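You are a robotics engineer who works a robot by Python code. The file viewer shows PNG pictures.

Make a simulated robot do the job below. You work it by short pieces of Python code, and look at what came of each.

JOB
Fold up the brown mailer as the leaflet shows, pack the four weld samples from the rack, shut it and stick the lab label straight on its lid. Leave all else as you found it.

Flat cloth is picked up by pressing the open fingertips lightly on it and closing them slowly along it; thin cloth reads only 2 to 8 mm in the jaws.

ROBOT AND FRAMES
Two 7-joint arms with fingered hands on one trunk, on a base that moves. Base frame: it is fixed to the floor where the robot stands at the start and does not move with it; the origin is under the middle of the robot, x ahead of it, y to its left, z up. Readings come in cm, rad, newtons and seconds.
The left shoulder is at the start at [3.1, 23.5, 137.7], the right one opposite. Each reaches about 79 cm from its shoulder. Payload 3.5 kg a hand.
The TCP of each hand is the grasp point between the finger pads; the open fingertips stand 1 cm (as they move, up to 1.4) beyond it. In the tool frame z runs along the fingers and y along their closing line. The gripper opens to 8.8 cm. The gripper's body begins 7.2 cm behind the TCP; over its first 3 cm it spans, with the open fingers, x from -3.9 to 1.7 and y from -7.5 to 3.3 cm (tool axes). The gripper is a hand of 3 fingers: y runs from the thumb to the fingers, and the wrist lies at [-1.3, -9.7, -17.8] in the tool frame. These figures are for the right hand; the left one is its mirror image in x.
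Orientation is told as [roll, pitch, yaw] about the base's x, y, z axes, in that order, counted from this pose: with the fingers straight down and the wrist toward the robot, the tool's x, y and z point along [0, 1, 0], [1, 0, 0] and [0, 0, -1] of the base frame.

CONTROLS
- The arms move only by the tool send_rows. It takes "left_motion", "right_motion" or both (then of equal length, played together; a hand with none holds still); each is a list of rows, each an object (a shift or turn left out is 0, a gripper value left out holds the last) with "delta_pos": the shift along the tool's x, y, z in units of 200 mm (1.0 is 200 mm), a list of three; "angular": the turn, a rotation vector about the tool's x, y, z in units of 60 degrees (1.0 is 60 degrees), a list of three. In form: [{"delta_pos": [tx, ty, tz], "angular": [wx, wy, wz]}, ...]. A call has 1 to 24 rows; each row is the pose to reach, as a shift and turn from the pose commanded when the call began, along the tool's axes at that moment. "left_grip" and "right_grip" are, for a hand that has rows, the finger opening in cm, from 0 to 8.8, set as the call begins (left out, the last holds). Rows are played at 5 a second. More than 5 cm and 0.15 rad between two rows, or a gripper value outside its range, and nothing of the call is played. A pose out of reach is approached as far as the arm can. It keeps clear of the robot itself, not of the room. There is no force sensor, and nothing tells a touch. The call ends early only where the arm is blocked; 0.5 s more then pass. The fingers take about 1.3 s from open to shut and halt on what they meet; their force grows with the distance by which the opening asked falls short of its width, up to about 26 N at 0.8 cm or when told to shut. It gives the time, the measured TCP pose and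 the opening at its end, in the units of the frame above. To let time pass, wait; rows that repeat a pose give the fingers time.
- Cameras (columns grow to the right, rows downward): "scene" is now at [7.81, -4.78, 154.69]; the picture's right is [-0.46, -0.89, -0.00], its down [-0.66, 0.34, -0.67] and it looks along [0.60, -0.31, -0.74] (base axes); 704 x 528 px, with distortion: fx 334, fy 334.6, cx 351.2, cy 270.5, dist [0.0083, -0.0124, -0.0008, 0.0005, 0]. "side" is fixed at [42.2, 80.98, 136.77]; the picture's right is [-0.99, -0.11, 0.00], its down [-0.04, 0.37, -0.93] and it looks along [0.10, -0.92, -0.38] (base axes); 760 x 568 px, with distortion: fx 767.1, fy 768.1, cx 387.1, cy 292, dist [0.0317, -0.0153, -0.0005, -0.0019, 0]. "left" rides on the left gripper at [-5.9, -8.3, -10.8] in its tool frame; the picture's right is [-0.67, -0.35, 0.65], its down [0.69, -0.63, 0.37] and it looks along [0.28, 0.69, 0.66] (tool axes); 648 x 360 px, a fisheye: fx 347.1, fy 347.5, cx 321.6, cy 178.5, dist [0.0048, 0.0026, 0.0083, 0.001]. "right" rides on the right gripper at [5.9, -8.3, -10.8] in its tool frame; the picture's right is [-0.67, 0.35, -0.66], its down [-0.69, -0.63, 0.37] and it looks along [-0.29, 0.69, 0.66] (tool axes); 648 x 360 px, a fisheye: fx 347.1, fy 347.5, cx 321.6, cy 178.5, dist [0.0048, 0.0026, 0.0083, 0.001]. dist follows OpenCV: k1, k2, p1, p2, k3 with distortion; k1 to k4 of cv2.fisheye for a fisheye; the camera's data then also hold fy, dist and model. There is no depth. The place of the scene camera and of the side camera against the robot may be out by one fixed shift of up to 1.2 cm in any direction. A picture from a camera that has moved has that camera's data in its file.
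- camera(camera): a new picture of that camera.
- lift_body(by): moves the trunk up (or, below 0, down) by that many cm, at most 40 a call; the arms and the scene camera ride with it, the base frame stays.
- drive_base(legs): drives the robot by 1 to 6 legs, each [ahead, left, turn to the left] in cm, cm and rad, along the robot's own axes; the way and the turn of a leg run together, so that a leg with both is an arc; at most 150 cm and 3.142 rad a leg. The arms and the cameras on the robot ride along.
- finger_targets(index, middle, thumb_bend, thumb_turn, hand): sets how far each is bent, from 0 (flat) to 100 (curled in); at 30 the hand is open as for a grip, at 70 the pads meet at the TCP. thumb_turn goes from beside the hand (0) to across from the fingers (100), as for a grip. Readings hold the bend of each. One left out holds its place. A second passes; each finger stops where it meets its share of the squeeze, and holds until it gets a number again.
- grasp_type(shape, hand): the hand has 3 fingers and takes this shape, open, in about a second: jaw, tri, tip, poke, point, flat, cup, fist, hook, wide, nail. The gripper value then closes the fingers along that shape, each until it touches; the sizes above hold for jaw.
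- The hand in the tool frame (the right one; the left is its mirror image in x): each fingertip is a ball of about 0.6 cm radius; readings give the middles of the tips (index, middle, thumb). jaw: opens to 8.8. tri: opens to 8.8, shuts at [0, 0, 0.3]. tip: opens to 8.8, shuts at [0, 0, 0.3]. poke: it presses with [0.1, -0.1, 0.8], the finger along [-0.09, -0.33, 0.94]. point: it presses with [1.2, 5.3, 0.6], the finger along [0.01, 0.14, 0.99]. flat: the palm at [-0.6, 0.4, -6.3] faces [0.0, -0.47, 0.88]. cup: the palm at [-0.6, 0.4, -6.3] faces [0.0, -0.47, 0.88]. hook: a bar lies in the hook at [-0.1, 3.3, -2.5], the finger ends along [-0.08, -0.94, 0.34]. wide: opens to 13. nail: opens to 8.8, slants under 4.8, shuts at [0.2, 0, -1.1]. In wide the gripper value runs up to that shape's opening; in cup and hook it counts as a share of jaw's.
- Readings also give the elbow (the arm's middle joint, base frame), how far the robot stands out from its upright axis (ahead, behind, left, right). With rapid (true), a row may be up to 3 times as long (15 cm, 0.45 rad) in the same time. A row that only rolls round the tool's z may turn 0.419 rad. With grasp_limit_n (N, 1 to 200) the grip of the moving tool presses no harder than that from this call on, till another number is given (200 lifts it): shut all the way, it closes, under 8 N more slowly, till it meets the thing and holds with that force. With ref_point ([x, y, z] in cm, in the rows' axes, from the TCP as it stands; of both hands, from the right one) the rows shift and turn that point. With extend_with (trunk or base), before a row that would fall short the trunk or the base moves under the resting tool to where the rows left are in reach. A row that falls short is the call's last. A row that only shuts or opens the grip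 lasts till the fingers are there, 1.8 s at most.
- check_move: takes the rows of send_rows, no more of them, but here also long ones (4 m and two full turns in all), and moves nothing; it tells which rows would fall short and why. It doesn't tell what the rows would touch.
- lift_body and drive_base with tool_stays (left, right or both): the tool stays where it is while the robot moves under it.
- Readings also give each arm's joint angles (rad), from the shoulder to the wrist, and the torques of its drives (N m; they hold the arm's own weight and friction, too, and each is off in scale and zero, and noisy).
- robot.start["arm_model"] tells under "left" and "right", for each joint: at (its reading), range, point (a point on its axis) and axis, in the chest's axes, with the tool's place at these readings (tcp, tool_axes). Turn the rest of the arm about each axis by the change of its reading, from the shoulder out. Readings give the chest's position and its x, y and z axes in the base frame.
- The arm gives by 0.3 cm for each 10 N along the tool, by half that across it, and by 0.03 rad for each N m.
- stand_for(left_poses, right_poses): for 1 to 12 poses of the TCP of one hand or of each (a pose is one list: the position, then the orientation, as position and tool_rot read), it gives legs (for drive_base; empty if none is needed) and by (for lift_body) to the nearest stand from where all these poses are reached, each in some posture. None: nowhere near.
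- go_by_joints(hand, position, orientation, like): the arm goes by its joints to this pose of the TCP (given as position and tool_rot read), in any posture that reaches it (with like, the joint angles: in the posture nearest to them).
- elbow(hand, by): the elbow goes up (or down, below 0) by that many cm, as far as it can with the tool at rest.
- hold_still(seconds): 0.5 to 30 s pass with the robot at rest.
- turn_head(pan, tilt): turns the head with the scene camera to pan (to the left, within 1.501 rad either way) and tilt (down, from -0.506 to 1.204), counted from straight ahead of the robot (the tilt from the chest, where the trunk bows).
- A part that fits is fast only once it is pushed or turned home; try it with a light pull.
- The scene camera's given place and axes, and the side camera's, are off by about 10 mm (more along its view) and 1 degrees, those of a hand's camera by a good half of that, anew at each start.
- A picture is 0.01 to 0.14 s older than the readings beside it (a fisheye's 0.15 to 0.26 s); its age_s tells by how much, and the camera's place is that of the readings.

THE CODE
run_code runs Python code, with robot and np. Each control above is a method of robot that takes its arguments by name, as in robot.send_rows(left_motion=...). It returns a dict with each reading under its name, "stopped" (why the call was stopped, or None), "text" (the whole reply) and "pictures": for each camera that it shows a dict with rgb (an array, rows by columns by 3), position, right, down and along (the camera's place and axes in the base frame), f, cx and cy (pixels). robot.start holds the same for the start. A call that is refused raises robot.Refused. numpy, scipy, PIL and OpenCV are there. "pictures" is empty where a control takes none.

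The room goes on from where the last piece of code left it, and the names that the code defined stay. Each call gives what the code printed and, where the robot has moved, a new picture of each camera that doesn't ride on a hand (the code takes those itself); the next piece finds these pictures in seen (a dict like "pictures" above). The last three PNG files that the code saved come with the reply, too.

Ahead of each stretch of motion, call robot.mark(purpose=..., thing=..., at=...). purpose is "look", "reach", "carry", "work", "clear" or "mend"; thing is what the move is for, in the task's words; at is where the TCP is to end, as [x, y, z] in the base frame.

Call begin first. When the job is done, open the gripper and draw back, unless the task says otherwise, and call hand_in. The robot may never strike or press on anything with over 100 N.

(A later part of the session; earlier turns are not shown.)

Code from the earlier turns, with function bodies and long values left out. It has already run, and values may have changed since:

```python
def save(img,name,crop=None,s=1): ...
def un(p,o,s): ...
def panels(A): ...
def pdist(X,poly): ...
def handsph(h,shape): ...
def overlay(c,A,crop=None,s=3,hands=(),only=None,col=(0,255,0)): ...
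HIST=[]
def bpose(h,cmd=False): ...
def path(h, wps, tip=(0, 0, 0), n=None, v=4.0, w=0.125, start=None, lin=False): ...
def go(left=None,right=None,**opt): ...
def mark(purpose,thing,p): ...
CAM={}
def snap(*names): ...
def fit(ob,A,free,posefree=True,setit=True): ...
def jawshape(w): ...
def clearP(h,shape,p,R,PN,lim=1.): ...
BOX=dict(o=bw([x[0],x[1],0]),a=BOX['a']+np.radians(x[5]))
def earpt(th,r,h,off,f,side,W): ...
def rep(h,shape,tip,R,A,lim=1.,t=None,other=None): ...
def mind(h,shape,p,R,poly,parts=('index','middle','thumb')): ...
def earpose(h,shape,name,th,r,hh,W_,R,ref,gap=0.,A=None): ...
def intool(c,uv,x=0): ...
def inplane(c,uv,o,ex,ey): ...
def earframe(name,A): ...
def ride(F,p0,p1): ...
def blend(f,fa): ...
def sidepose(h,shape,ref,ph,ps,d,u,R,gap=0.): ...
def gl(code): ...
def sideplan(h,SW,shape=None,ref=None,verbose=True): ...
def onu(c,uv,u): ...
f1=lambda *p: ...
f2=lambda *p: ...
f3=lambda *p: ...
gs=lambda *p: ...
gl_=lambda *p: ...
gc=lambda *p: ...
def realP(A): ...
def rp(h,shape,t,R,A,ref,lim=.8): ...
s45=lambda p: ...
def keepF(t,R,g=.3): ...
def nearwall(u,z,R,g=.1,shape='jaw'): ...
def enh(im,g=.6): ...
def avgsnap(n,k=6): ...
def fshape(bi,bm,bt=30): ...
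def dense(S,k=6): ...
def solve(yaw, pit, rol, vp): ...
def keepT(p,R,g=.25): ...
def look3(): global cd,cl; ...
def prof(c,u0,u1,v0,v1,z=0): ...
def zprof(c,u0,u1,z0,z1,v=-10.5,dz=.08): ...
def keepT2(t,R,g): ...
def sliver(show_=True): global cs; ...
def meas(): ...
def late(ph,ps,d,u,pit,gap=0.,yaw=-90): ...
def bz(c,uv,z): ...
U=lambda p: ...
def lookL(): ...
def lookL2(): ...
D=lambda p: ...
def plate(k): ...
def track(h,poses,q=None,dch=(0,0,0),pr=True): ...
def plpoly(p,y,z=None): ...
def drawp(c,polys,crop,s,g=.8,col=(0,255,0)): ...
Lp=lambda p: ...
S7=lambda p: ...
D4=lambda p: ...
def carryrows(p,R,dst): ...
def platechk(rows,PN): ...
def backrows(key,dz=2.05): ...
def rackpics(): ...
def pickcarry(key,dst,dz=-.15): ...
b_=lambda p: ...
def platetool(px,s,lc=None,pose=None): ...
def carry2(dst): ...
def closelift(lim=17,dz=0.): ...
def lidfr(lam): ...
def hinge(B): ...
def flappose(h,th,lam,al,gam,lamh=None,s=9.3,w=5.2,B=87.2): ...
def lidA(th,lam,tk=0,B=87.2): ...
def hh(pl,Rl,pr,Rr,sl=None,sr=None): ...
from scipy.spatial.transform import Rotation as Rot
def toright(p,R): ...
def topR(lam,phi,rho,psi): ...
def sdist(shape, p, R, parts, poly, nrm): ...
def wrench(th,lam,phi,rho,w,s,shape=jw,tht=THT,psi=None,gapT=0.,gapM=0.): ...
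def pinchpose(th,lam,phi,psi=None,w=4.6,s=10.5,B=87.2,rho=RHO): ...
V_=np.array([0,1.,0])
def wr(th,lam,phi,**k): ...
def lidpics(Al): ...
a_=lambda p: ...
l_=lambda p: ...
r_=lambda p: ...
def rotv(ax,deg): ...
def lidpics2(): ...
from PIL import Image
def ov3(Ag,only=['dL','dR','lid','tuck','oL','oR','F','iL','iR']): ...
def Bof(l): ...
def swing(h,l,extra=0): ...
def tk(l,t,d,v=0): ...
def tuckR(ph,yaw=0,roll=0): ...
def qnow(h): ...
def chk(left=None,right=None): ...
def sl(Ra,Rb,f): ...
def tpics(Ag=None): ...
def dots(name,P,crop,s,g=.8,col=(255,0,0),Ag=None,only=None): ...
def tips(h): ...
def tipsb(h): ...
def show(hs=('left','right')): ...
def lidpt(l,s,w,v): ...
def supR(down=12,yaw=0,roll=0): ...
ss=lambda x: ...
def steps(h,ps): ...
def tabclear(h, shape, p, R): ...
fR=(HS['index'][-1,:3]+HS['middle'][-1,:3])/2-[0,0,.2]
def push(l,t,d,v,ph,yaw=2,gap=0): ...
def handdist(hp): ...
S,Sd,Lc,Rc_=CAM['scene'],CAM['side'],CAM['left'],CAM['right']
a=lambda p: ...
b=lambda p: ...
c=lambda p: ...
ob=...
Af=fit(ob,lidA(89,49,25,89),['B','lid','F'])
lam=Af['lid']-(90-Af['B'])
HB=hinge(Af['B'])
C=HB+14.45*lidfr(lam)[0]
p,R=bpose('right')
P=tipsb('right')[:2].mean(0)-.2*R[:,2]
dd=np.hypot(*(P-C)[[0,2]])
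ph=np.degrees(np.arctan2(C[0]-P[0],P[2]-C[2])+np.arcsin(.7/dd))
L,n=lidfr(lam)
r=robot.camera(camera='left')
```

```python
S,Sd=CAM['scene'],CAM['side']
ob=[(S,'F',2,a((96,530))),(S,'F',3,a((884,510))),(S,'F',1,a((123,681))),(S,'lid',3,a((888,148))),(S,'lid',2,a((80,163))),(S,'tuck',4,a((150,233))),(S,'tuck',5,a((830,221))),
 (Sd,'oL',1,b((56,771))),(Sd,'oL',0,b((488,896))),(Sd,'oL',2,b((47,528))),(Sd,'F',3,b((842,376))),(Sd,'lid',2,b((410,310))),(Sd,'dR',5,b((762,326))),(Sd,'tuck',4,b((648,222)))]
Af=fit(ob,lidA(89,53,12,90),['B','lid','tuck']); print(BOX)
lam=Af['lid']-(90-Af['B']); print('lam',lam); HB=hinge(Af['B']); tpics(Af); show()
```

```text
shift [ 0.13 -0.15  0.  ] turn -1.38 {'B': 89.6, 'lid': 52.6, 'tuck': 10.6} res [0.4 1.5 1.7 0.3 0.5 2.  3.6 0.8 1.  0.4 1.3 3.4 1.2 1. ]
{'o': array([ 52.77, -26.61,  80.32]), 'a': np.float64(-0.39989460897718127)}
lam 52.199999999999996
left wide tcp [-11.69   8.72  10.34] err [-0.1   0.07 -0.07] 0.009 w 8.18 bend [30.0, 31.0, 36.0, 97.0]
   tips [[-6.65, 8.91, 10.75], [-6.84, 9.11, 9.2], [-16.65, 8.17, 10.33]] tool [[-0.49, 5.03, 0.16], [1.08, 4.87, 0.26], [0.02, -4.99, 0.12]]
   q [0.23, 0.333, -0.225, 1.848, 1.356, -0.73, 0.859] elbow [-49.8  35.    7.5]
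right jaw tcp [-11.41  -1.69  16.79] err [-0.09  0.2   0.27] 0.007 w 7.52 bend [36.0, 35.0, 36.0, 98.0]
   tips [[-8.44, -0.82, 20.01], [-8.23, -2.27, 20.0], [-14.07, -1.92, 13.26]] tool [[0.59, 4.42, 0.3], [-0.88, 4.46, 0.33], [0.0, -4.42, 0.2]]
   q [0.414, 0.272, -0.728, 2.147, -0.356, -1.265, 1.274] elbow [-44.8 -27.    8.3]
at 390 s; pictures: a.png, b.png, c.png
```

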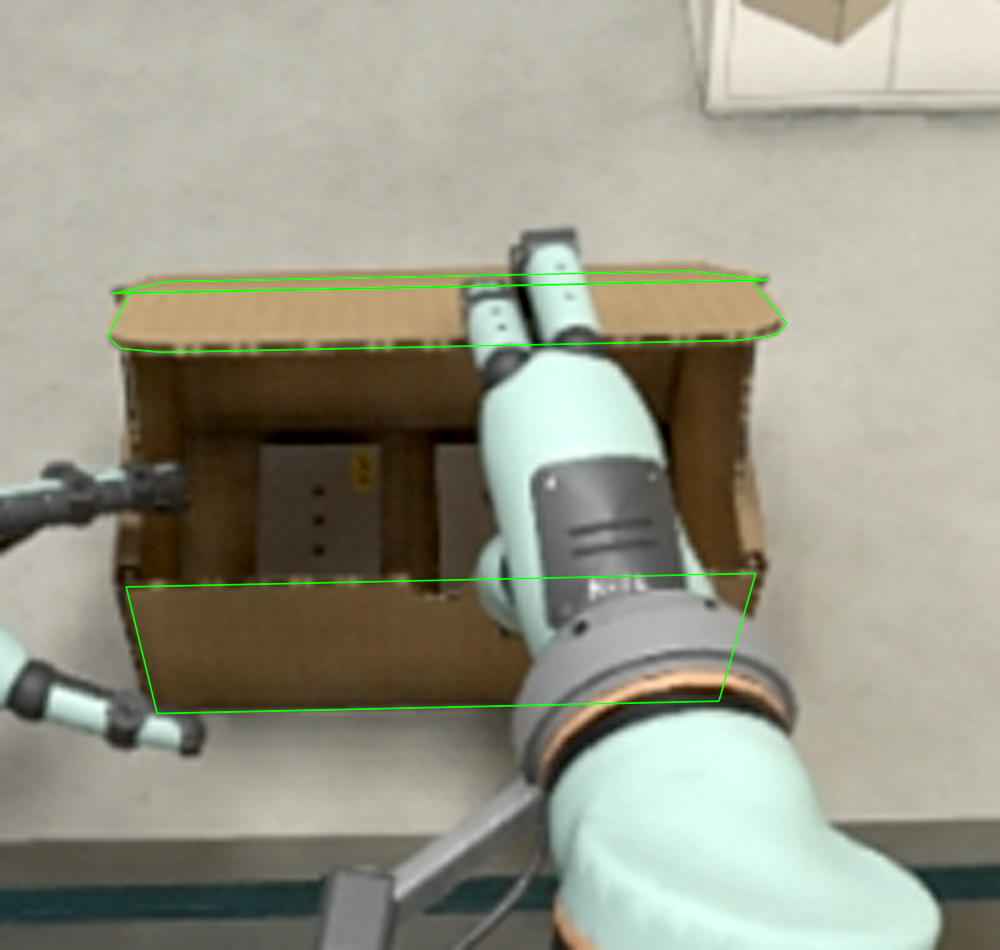

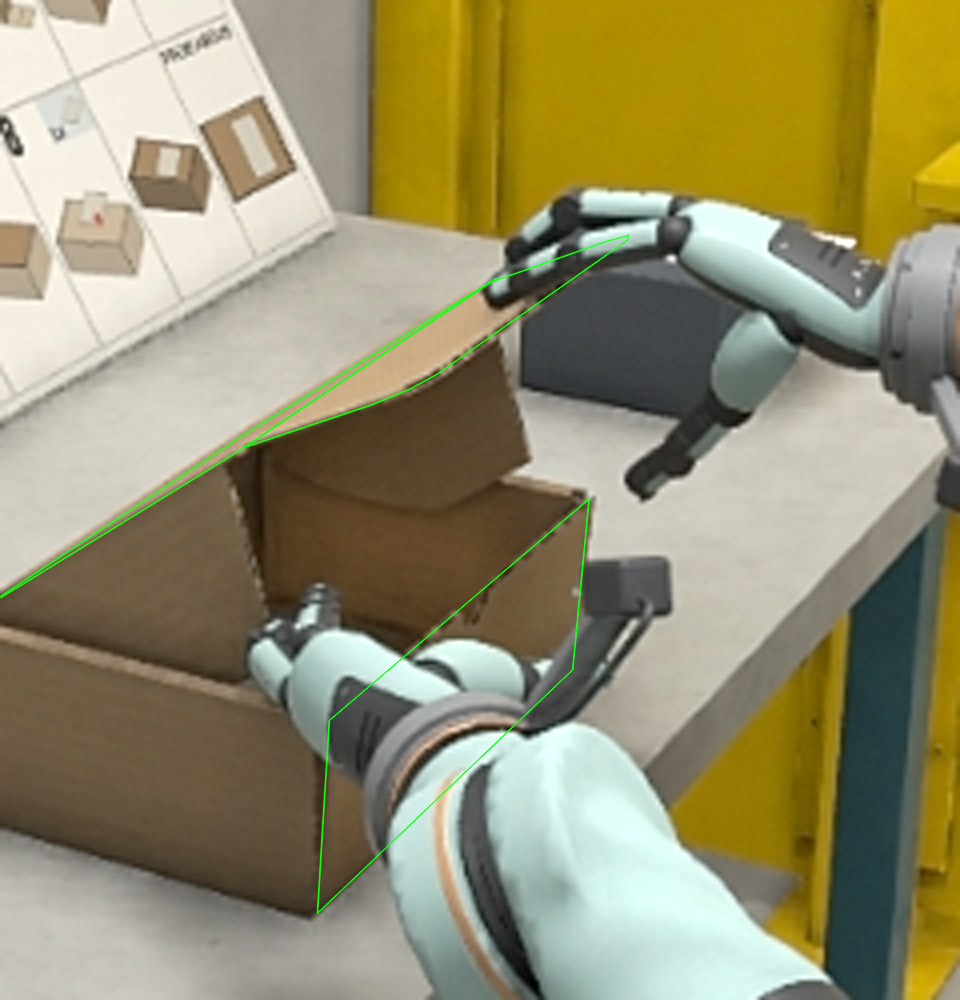

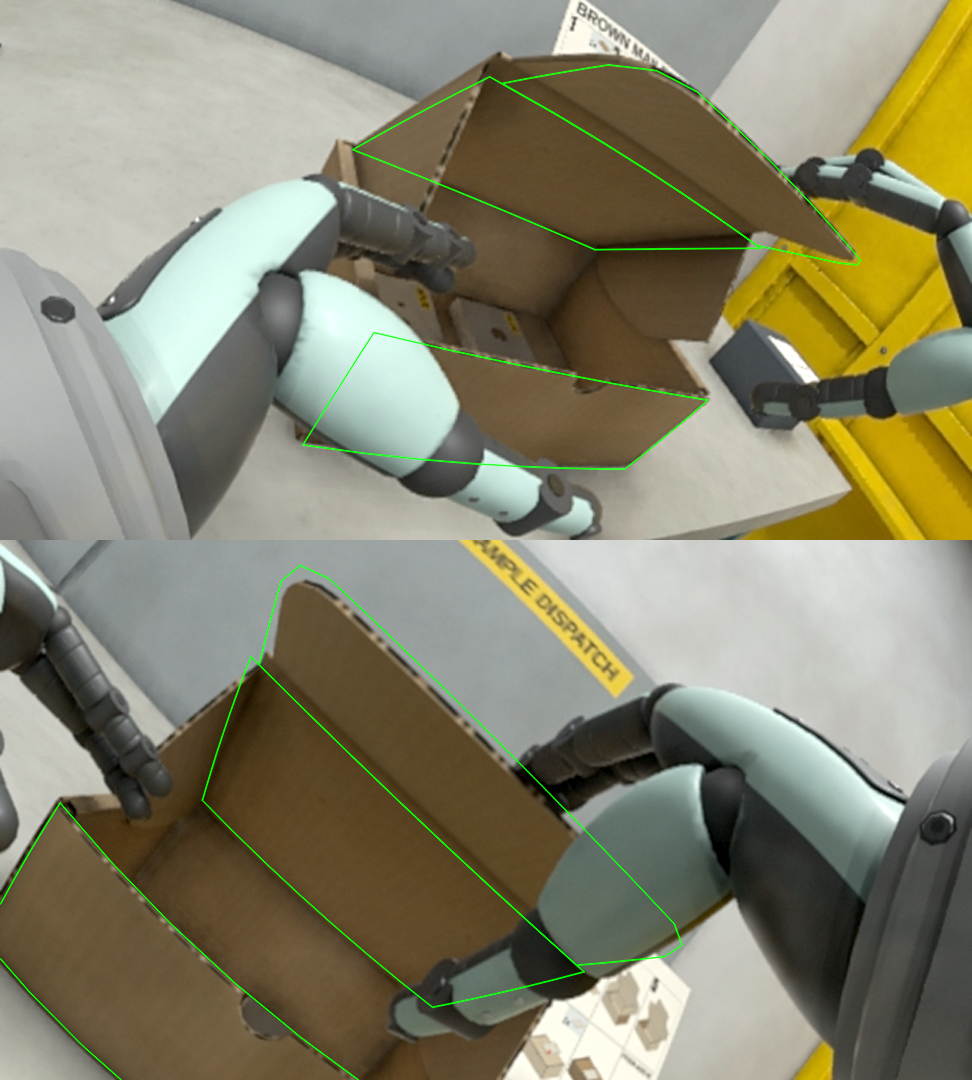

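```python
from scipy.optimize import minimize
HSL=handsph('left',jawshape(8.8)); itip=HSL['index'][-1,:3]-[0,.03,.2]
def mind(HS_,p,R,poly,keys=None):
    X=np.vstack([HS_[k] for k in (keys or HS_.keys())]); return float((pdist(p+X[:,:3]@R.T,poly)-X[:,3]-.1).min())
def propose(x,l=50):
    L,n=lidfr(l); z=(-V_-n)/2**.5; y=-L; R=np.column_stack([np.cross(y,z),y,z]); R=R@Rot.from_rotvec(np.radians(x[:3])).as_matrix()
    return lidpt(l,x[3],.7,x[4])-R@itip,R
def clr(x,tm,l=50):
    p,R=propose(x,l); PN=realP(lidA(88.5,l,tm,89.6)); o={k:mind(HSL,p,R,PN[k]) for k in ('dL','oL','F','tuck')}
    o['tuck']=min([o['tuck']]+[mind(HSL,p,R,panels(lidA(88.5,l,t,89.6))['tuck']) for t in (8,25,40,55)])
    o['lid']=mind(HSL,p,R,PN['lid'],['middle','thumb','palm'])
    return o
for tm in (65,75,85):
  for sv in ((13.2,7.5),(12.6,7.),(12.,6.)):
    def cost(y):
        o=clr(np.r_[y,sv],tm); return -min(o['dL']-.2,o['oL']-.6,o['F']-.6,o['tuck']+.1,o['lid']+.3)+2e-5*(y@y)
    best=min((minimize(cost,y0,method='Nelder-Mead',options=dict(maxfev=120,initial_simplex=np.vstack([y0,y0+15*np.eye(3)]))) for y0 in (np.zeros(3),np.array([0,0,30.]))),key=lambda s:s.fun)
    p,R=propose(np.r_[best.x,sv]); print(tm,sv,best.x.round(0),{k:round(v,2) for k,v in clr(np.r_[best.x,sv],tm).items()},'wrist',(p+R@[1.3,-9.7,-17.8]).round(0),'z',R[:,2].round(2),'y',R[:,1].round(2))
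```

```text
65 (13.2, 7.5) [  5. -11.  18.] {'dL': 0.94, 'oL': 2.77, 'F': 2.16, 'tuck': 0.64, 'lid': 0.44} wrist [-24.  14.   8.] z [ 0.43 -0.56  0.7 ] y [ 0.89  0.18 -0.41]
65 (12.6, 7.0) [ 11. -12.  23.] {'dL': 0.61, 'oL': 2.02, 'F': 1.01, 'tuck': 0.31, 'lid': 0.39} wrist [-22.  13.   5.] z [ 0.34 -0.57  0.75] y [ 0.94  0.19 -0.29]
65 (12.0, 6.0) [10.  1. 31.] {'dL': 0.42, 'oL': 1.65, 'F': 0.85, 'tuck': 0.12, 'lid': 0.57} wrist [-21.  14.   5.] z [ 0.3  -0.74  0.61] y [ 0.95  0.25 -0.17]
75 (13.2, 7.5) [  7. -13.  17.] {'dL': 0.9, 'oL': 2.67, 'F': 1.99, 'tuck': 0.6, 'lid': 0.4} wrist [-24.  13.   7.] z [ 0.41 -0.54  0.73] y [ 0.9   0.15 -0.4 ]
75 (12.6, 7.0) [ 11. -12.  23.] {'dL': 0.61, 'oL': 2.02, 'F': 1.01, 'tuck': 0.31, 'lid': 0.39} wrist [-22.  13.   5.] z [ 0.34 -0.57  0.75] y [ 0.94  0.19 -0.29]
75 (12.0, 6.0) [10.  1. 31.] {'dL': 0.42, 'oL': 1.65, 'F': 0.85, 'tuck': 0.12, 'lid': 0.57} wrist [-21.  14.   5.] z [ 0.3  -0.74  0.61] y [ 0.95  0.25 -0.17]
85 (13.2, 7.5) [ 15. -20.  13.] {'dL': 0.76, 'oL': 2.21, 'F': 1.29, 'tuck': 0.46, 'lid': 0.26} wrist [-23.  13.   5.] z [ 0.33 -0.43  0.84] y [ 0.94  0.04 -0.35]
85 (12.6, 7.0) [ 11. -12.  23.] {'dL': 0.61, 'oL': 2.02, 'F': 1.01, 'tuck': 0.31, 'lid': 0.39} wrist [-22.  13.   5.] z [ 0.34 -0.57  0.75] y [ 0.94  0.19 -0.29]
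85 (12.0, 6.0) [10.  0. 31.] {'dL': 0.42, 'oL': 1.65, 'F': 0.83, 'tuck': 0.12, 'lid': 0.56} wrist [-21.  14.   5.] z [ 0.3  -0.73  0.61] y [ 0.95  0.24 -0.18]
at 390 s; pictures: none, as the robot has not moved
```

```python
VP=2.
def hd(p,R,l,ts=(11,45,75),vp=VP):
    return min(handdist({'left':(jawshape(8.8),p,R),'right':(jawshape(7.5),)+push(l,t,6.2-.007*t,vp,50)}) for t in ts)
for tm in (70,80):
  for sv in ((13.4,7.8),(13.1,7.6),(13.4,8.3)):
    def cost(y):
        x=np.r_[y,sv]; o=clr(x,tm); p,R=propose(x); w=p+R@[1.3,-9.7,-17.8]
        return -min(o['dL']-.2,o['oL']-.6,o['F']-.6,o['tuck']+.1,o['lid']+.3)+.2*max(0,12-w[2])+.2*max(0,19-w[1])+2e-5*(y@y)
    best=minimize(cost,np.zeros(3),method='Nelder-Mead',options=dict(maxfev=150,initial_simplex=np.vstack([np.zeros(3),10*np.eye(3)])))
    p,R=propose(np.r_[best.x,sv]); print(tm,sv,best.x.round(0),{k:round(v,2) for k,v in clr(np.r_[best.x,sv],tm).items()},'wrist',(p+R@[1.3,-9.7,-17.8]).round(0),'z',R[:,2].round(2),'y',R[:,1].round(2),hd(p,R,50),'rot',np.degrees(np.linalg.norm(Rot.from_matrix(R@bpose('left')[1].T).as_rotvec())).round(0))
```

```text
70 (13.4, 7.8) [  4. -13. -14.] {'dL': 0.71, 'oL': 4.16, 'F': 3.85, 'tuck': 0.41, 'lid': 0.45} wrist [-23.  19.  14.] z [ 0.52 -0.52  0.68] y [ 0.68 -0.23 -0.7 ] (3.7, 'wrist', 'cam') rot 86.0
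70 (13.1, 7.6) [ -1. -11. -15.] {'dL': 0.68, 'oL': 4.47, 'F': 4.16, 'tuck': 0.38, 'lid': 0.5} wrist [-23.  19.  16.] z [ 0.56 -0.57  0.6 ] y [ 0.62 -0.19 -0.76] (3.9, 'wrist', 'cam') rot 85.0
70 (13.4, 8.3) [  1. -19. -21.] {'dL': 0.55, 'oL': 4.7, 'F': 4.36, 'tuck': 0.25, 'lid': 0.3} wrist [-24.  19.  15.] z [ 0.61 -0.45  0.65] y [ 0.59 -0.29 -0.75] (3.7, 'wrist', 'cam') rot 94.0
80 (13.4, 7.8) [  9. -12. -15.] {'dL': 0.5, 'oL': 3.62, 'F': 3.37, 'tuck': 0.2, 'lid': 0.49} wrist [-22.  20.  12.] z [ 0.45 -0.53  0.72] y [ 0.7  -0.3  -0.65] (4.9, 'wrist', 'cam') rot 85.0
80 (13.1, 7.6) [  5. -11. -11.] {'dL': 0.52, 'oL': 3.7, 'F': 3.41, 'tuck': 0.21, 'lid': 0.52} wrist [-23.  19.  13.] z [ 0.48 -0.56  0.68] y [ 0.71 -0.2  -0.67] (3.8, 'wrist', 'cam') rot 82.0
80 (13.4, 8.3) [  4. -14. -13.] {'dL': 0.42, 'oL': 3.98, 'F': 3.74, 'tuck': 0.05, 'lid': 0.44} wrist [-23.  19.  13.] z [ 0.52 -0.51  0.69] y [ 0.69 -0.22 -0.69] (3.7, 'wrist', 'cam') rot 85.0
at 390 s; pictures: none, as the robot has not moved
```

```python
VP=-1.3
xP=np.array([6,-11,-13,13.2,7.7]); pP,RP=propose(xP,50); print(clr(xP,78), hd(pP,RP,50,vp=VP))
pL,RL=bpose('left',True); T0=pL+RL@itip; T1=pP+RP@itip; print(T0.round(1),T1.round(1))
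L50,n50=lidfr(50)
wps=[(np.array([-7.3,9.0,13.0]),sl(RL,RP,.3),2.5),(T1+1.9*n50+.9*L50+[0,.8,0],sl(RL,RP,.75),2.),(T1+.9*n50+.3*L50+[0,.3,0],RP,1.),(T1,RP,.6)]
psL=path('left',wps,tip=itip,w=.135); print(len(psL),max(s[1] for s in steps('left',psL)),chk(left=psL))
PN=realP(lidA(88.5,52,11,89.6)); pr_,Rr_=bpose('right')
for p,R in psL: print((p+R@itip).round(1),clearP('left',jawshape(8.8),p,R,PN,1.2),handdist({'left':(jawshape(8.8),p,R),'right':(jawshape(7.5),pr_,Rr_)}))
_=track('left',psL[1::2],q=qnow('left'))
```

```text
{'dL': 0.4868087781102911, 'oL': 3.6980968516800323, 'F': 3.4412830029436985, 'tuck': 0.32030378997412046, 'lid': 0.509521958744861} (7.5, 'middle', 'index')
[-6.7  9.  10.9] [-3.   7.7 15.7]
13 0.13 every row is in reach
[-7.   9.  11.6] ['middle-dL 0.5'] (9.1, 'thumb', 'thumb')
[-7.2  9.  12.3] ['middle-dL 1.0'] (8.8, 'thumb', 'thumb')
[-7.3  9.  12.8] [] (8.5, 'thumb', 'cam')
[-7.2  9.  13.3] [] (8.5, 'thumb', 'thumb')
[-6.9  8.9 13.7] [] (8.5, 'thumb', 'thumb')
[-6.3  8.8 14.1] ['middle-dL 1.2'] (8.8, 'thumb', 'thumb')
[-5.7  8.7 14.5] ['middle-dL 0.9'] (8.7, 'thumb', 'index')
[-5.1  8.6 14.7] ['index-dL 1.2', 'middle-dL 0.7'] (8.7, 'thumb', 'index')
[-4.7  8.4 14.9] ['index-lid 1.1', 'index-tuck 1.1', 'index-dL 1.0', 'middle-dL 0.7'] (8.8, 'thumb', 'index')
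[-4.3  8.2 15. ] ['index-lid 0.7', 'index-tuck 0.9', 'index-dL 0.8', 'middle-dL 1.0'] (9.1, 'middle', 'index')
[-3.9  8.  15.2] ['index-lid 0.4', 'index-tuck 0.7', 'index-dL 0.8', 'middle-lid 1.1', 'middle-tuck 1.2'] (8.9, 'middle', 'index')
[-3.5  7.9 15.4] ['index-lid -0.1', 'index-tuck 0.5', 'index-dL 0.6', 'middle-lid 0.6', 'middle-tuck 0.8', 'thumb-tuck 1.2'] (8.8, 'middle', 'index')
[-3.   7.7 15.7] ['index-lid -0.6', 'index-tuck 0.5', 'index-dL 0.4', 'middle-lid 0.0', 'middle-tuck 0.5', 'thumb-tuck 1.0'] (8.8, 'middle', 'index')
[-12.1   8.5  12.5] [ 0.2   0.29 -0.21  1.87  1.4  -0.72  1.02] e 0.01 margin 0.64 elb [-50.  34.   7.]
[-12.    8.5  14.3] [ 0.18  0.24 -0.19  1.88  1.45 -0.69  1.17] e 0.01 margin 0.63 elb [-51.  33.   6.]
[-10.9   8.5  15.9] [ 0.19  0.17 -0.17  1.86  1.47 -0.66  1.34] e 0.02 margin 0.57 elb [-51.  31.   6.]
[-9.4  8.5 17.1] [ 0.2   0.1  -0.15  1.84  1.46 -0.62  1.51] e 0.02 margin 0.50 elb [-51.  29.   6.]
[-8.3  8.7 17.9] [ 0.2   0.02 -0.13  1.83  1.42 -0.58  1.71] e 0.00 margin 0.42 elb [-51.  26.   6.]
[-7.2  8.6 18.5] [ 0.21 -0.04 -0.11  1.81  1.36 -0.56  1.86] e 0.01 margin 0.36 elb [-51.  24.   6.]
at 390 s; pictures: scene, side
```

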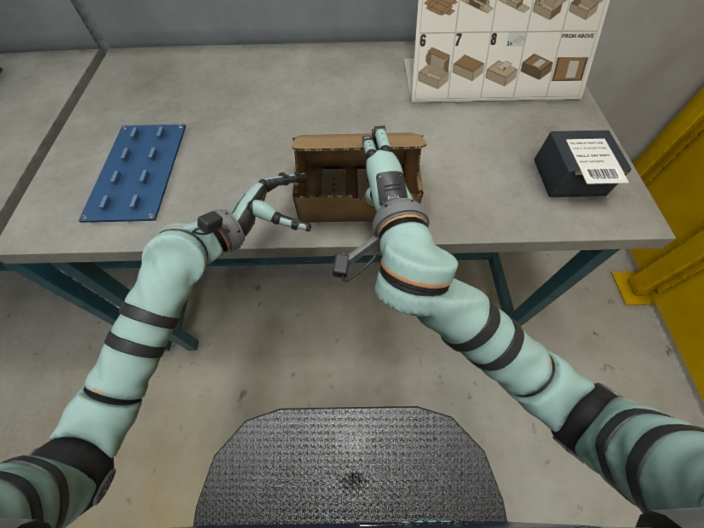

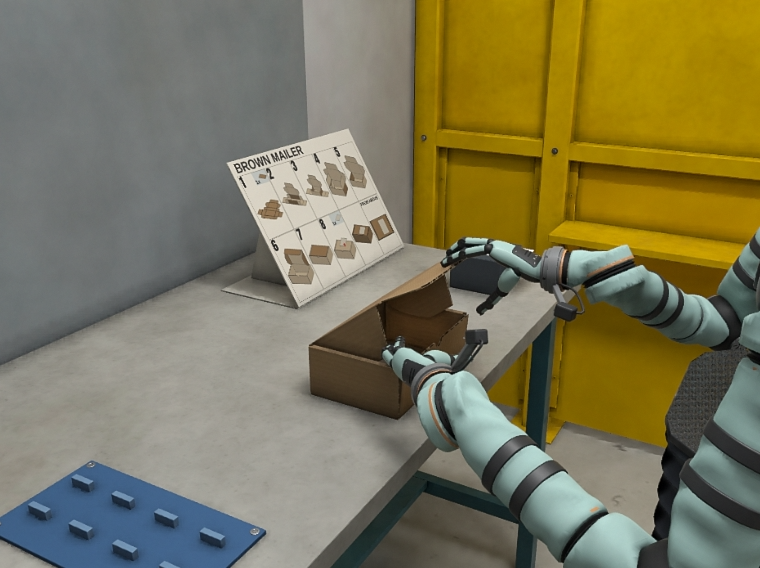

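```python
mark('mend','mailer lid: prop it from beneath, behind the tuck crease',pP)
r=go(left=psL); print(r['stopped']); show()
L,n=lidfr(50); print('left tips s,w',[np.round([(t-HB)@L,(t-HB)@n,t[1]],2) for t in tipsb('left')[:2]])
def tpics(Ag,only=['lid','tuck','F']):
    avgsnap('scene',3); snap('side','left','right')
    Image.fromarray(enh(overlay(CAM['scene'],Ag,(270,95,450,255),5.5,only=only),.8)).save('a.png')
    Image.fromarray(enh(overlay(CAM['side'],Ag,(290,210,540,440),4,only=only),.8)).save('b.png')
    save(np.vstack([enh(overlay(CAM[h],Ag,(0,0,648,360),1.5,only=only),.75) for h in ('left','right')]),'c.png',None,1)
tpics(lidA(88.5,50.5,17,89.6))
```

```text
None
left wide tcp [-6.88  8.59 18.82] err [-0.16  0.12 -0.03] 0.006 w 8.19 bend [30.0, 30.0, 36.0, 97.0]
   tips [[-3.01, 7.59, 15.71], [-3.75, 6.5, 15.37], [-10.32, 9.72, 22.26]] tool [[-0.44, 5.04, 0.24], [0.92, 5.01, 0.25], [0.02, -4.99, 0.12]]
   q [0.26, 0.176, -0.279, 1.822, 1.208, -0.318, 2.086] elbow [-48.8  30.2   6.8]
right jaw tcp [-11.26  -1.79  16.66] err [0.06 0.1  0.14] 0.006 w 7.52 bend [35.0, 35.0, 36.0, 98.0]
   tips [[-8.22, -1.02, 19.93], [-7.95, -2.43, 19.81], [-13.81, -2.02, 13.08]] tool [[0.49, 4.5, 0.28], [-0.94, 4.5, 0.43], [-0.03, -4.38, 0.35]]
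   q [0.415, 0.271, -0.726, 2.142, -0.347, -1.269, 1.274] elbow [-44.9 -27.    8. ]
left tips s,w [array([13.21,  0.69,  7.59]), array([13.56,  1.43,  6.5 ])]
at 393 s; pictures: scene, side, a.png, b.png, c.png
```

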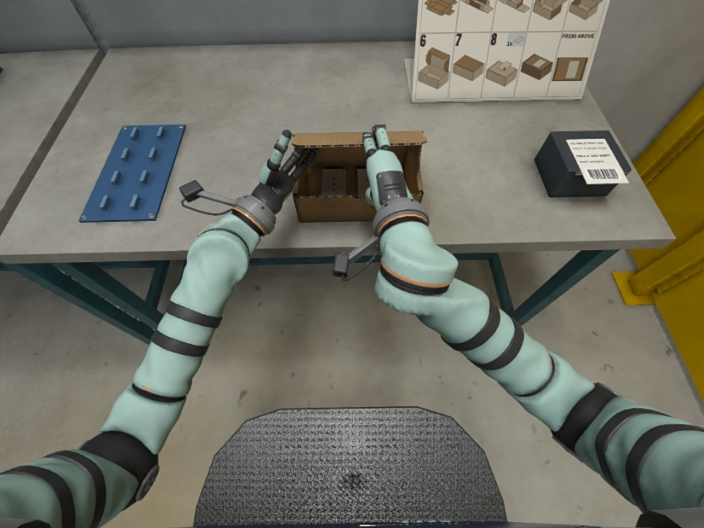

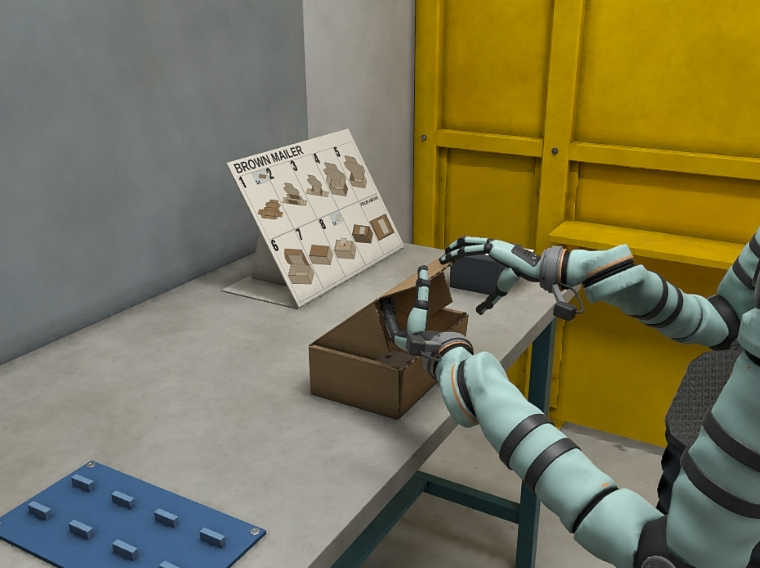

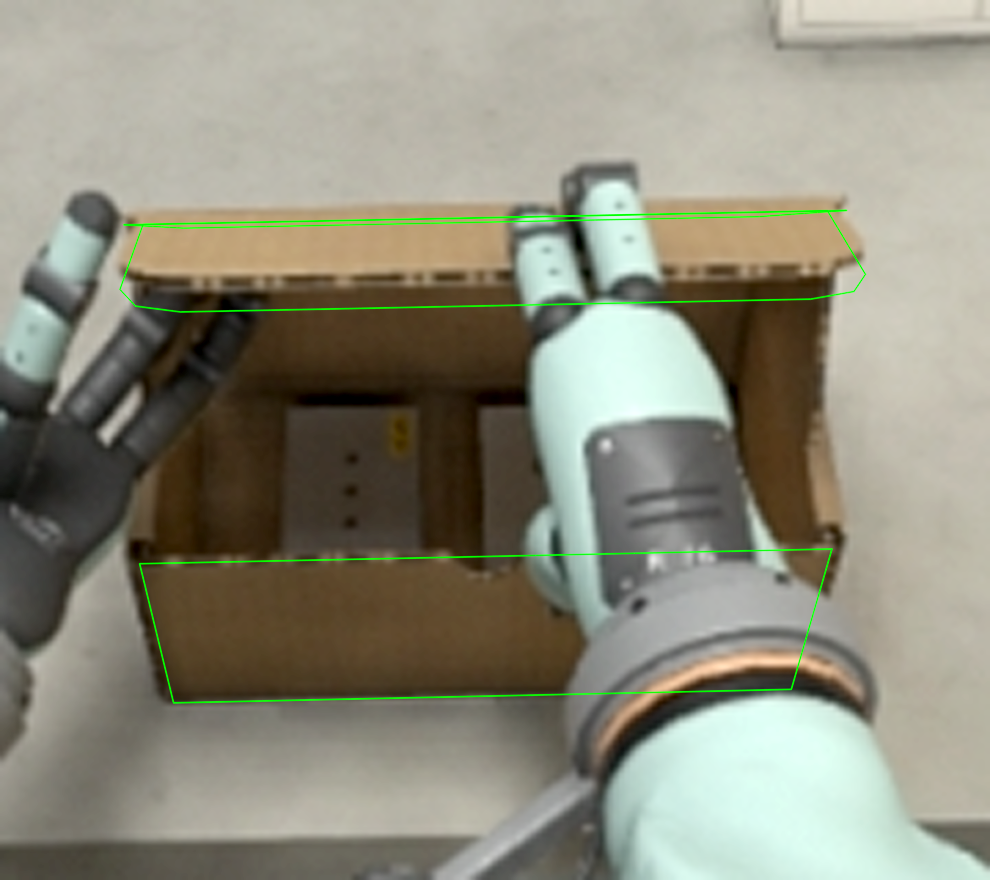

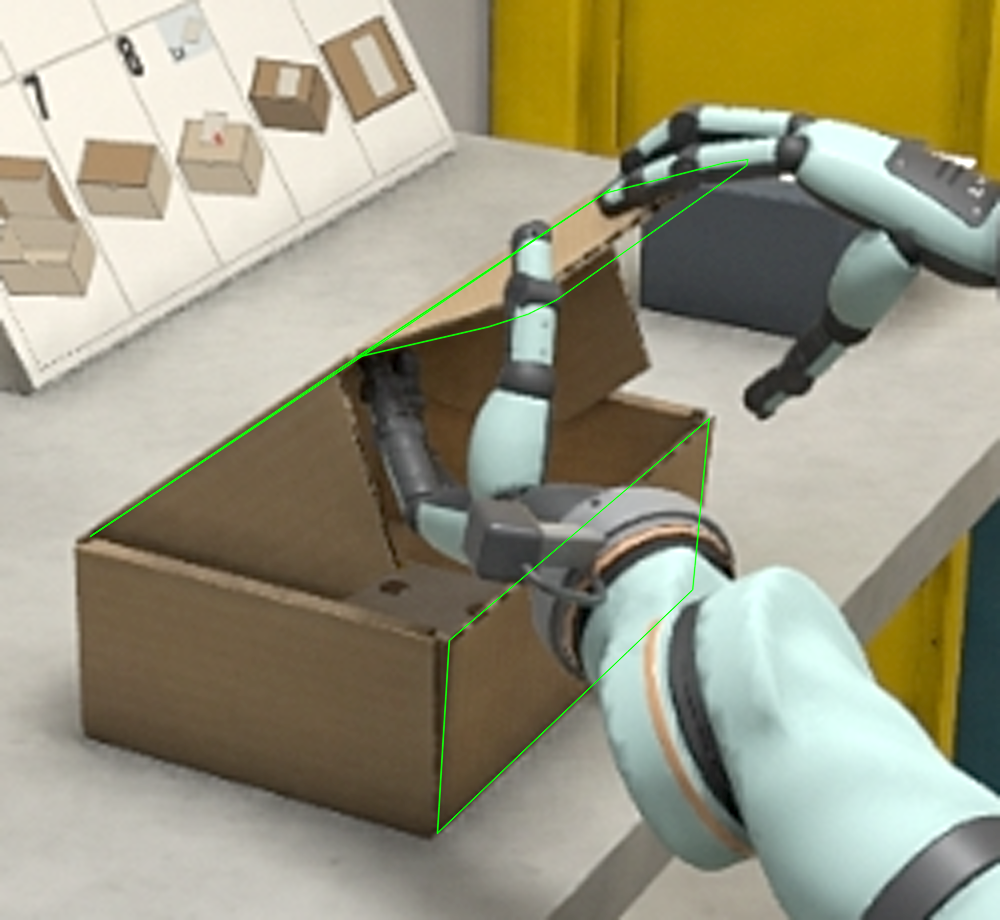

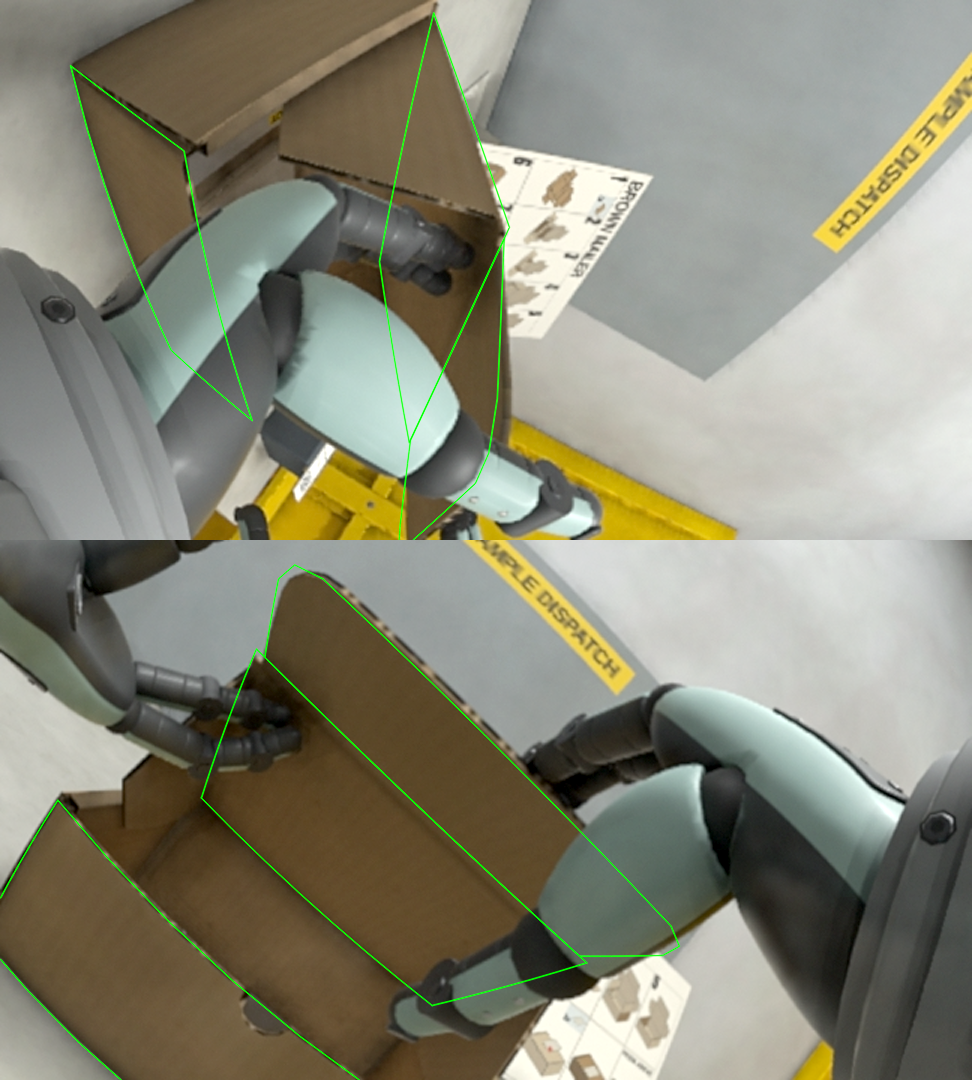

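```python
HB=hinge(89.6)+[.15,0,0]
pc,Rc=bpose('right',True); P=pc+Rc@fR; C=HB+14.45*lidfr(50.5)[0]; dd=np.hypot(*(P-C)[[0,2]]); t0=np.degrees(np.arctan2(C[0]-P[0],P[2]-C[2])+np.arcsin(.7/dd))-50.5; print(dd,t0,P)
ps=[push(50.5,t,5.85,P[1],50,yaw=3) for t in np.linspace(t0,52,6)[1:]]
print(steps('right',ps))
mark('work','mailer tuck: fold it in',ps[-1][0])
r=go(right=ps); print(r['stopped']); show(); tpics(lidA(88.5,51,48,89.6))
```

```text
5.800290955260654 17.13149594307123 [-8.5  -1.82 19.78]
[(0.8, 0.076), (0.7, 0.0), (0.7, 0.0), (0.7, 0.0), (0.7, 0.0)]
None
left wide tcp [-6.86  8.46 18.75] err [-0.15 -0.01 -0.1 ] 0.012 w 8.23 bend [27.0, 30.0, 36.0, 97.0]
   tips [[-2.89, 7.48, 15.32], [-3.77, 6.36, 15.28], [-10.28, 9.59, 22.21]] tool [[-0.46, 5.32, 0.08], [0.92, 5.01, 0.25], [0.02, -4.99, 0.12]]
   q [0.258, 0.175, -0.278, 1.82, 1.208, -0.325, 2.091] elbow [-49.1  30.1   6.7]
right jaw tcp [-12.21  -1.51  13.47] err [-0.09  0.13  0.37] 0.006 w 7.53 bend [35.0, 36.0, 36.0, 98.0]
   tips [[-9.19, -1.11, 16.59], [-9.22, -2.41, 16.6], [-14.75, -1.51, 9.88]] tool [[0.41, 4.33, 0.34], [-0.89, 4.33, 0.25], [-0.03, -4.38, 0.35]]
   q [0.353, 0.23, -0.785, 2.063, -0.534, -1.265, 1.405] elbow [-46.8 -25.9   7.4]
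at 395 s; pictures: scene, side, a.png, b.png, c.png
```

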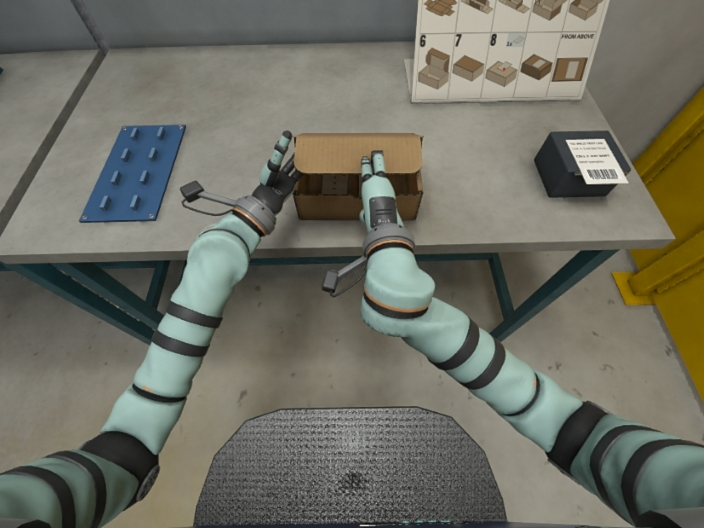

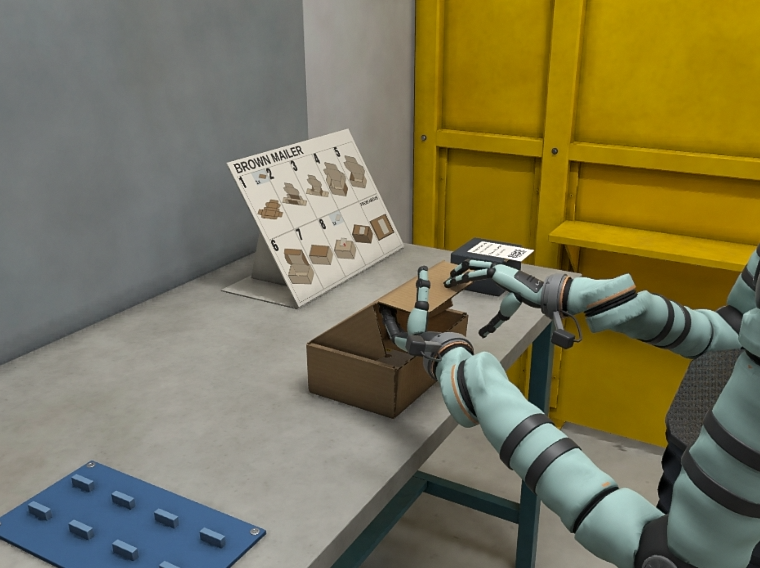

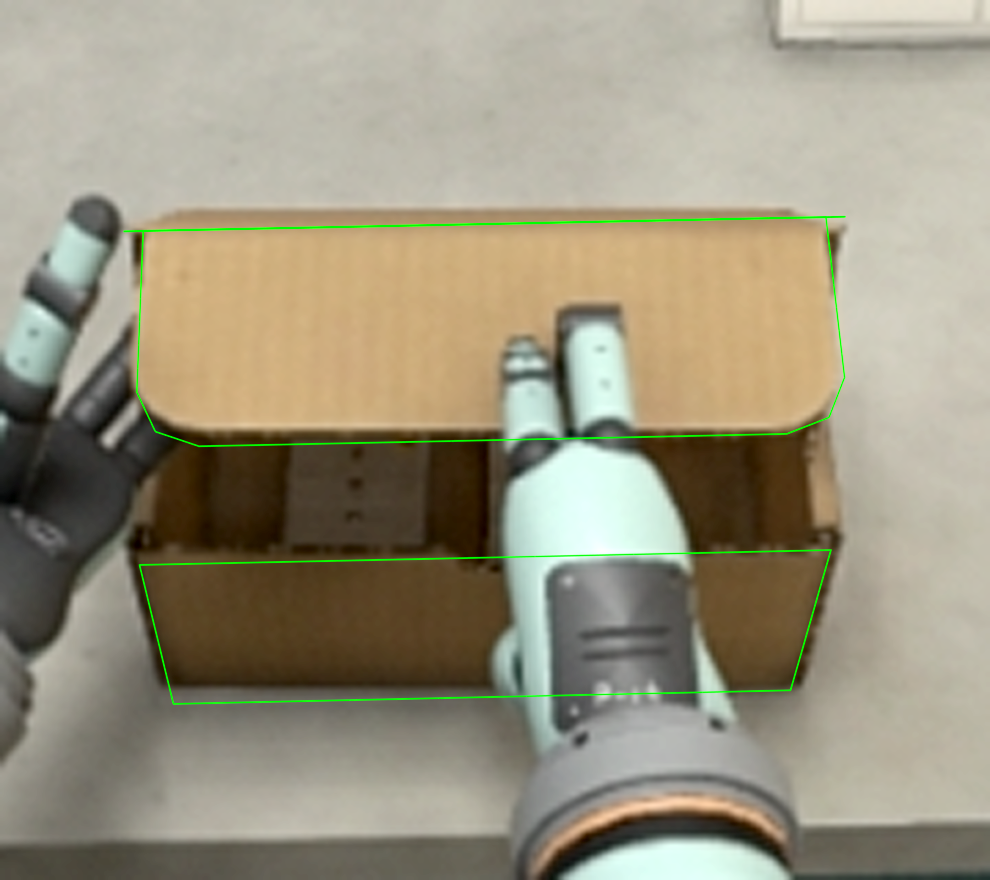

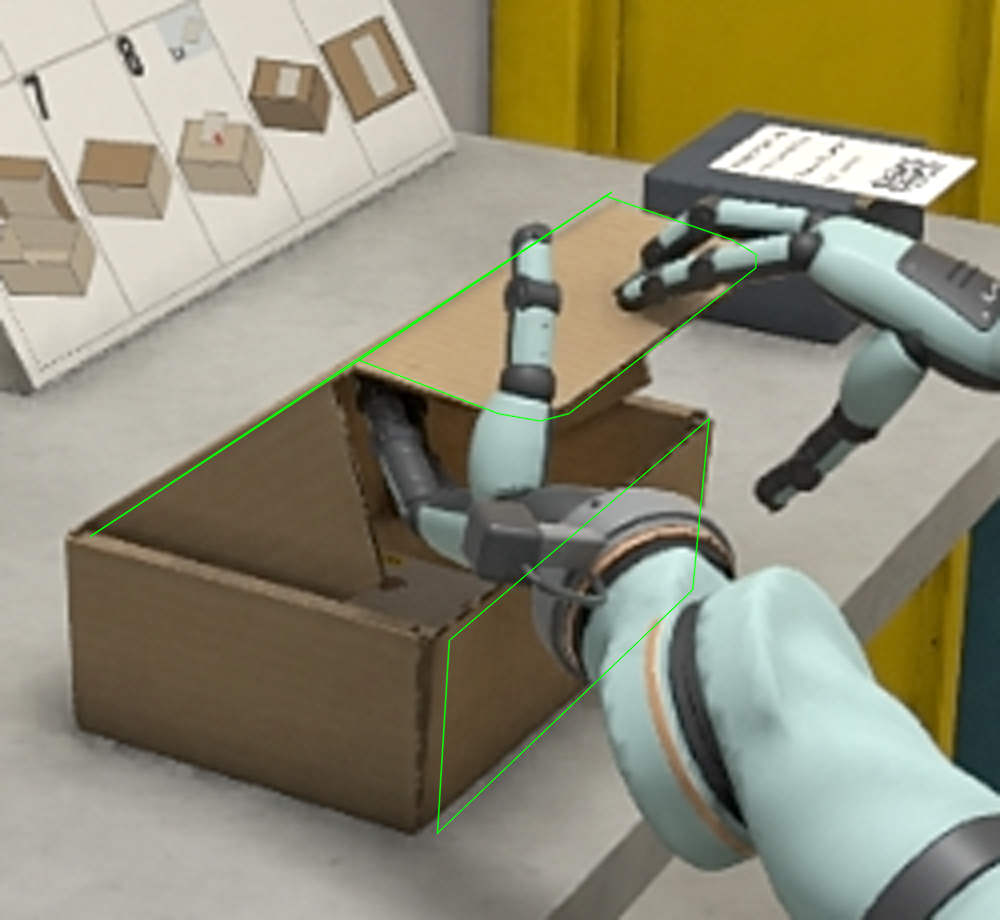

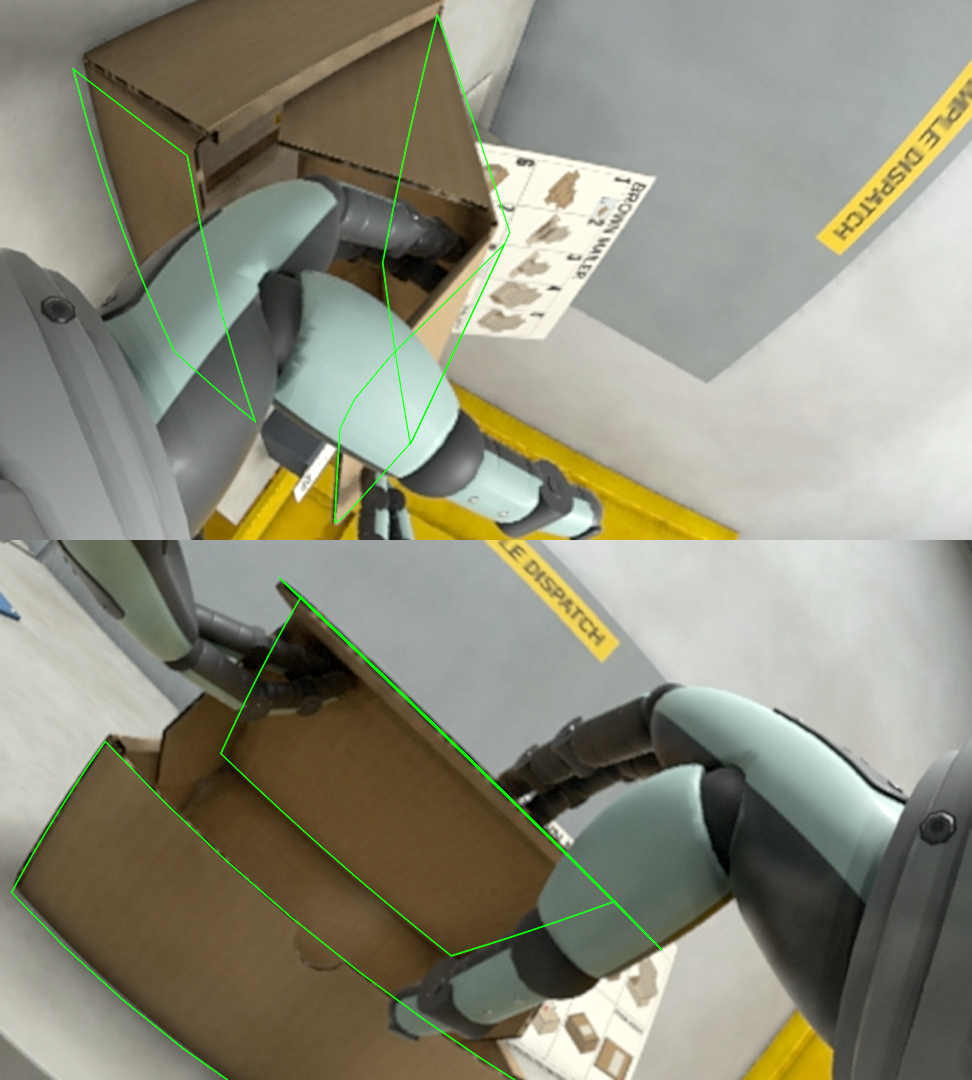

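```python
save(enh(CAM['scene']['rgb'],.7),'a.png',(280,112,440,237),6.2)
save(enh(CAM['side']['rgb'],.75),'b.png',(300,240,500,430),5)
save(np.vstack([enh(CAM['left']['rgb'],.65)[0:260,30:400],enh(CAM['right']['rgb'],.65)[10:270,0:370]]),'c.png',None,2.2)
```

```text
at 395 s; pictures: a.png, b.png, c.png
```

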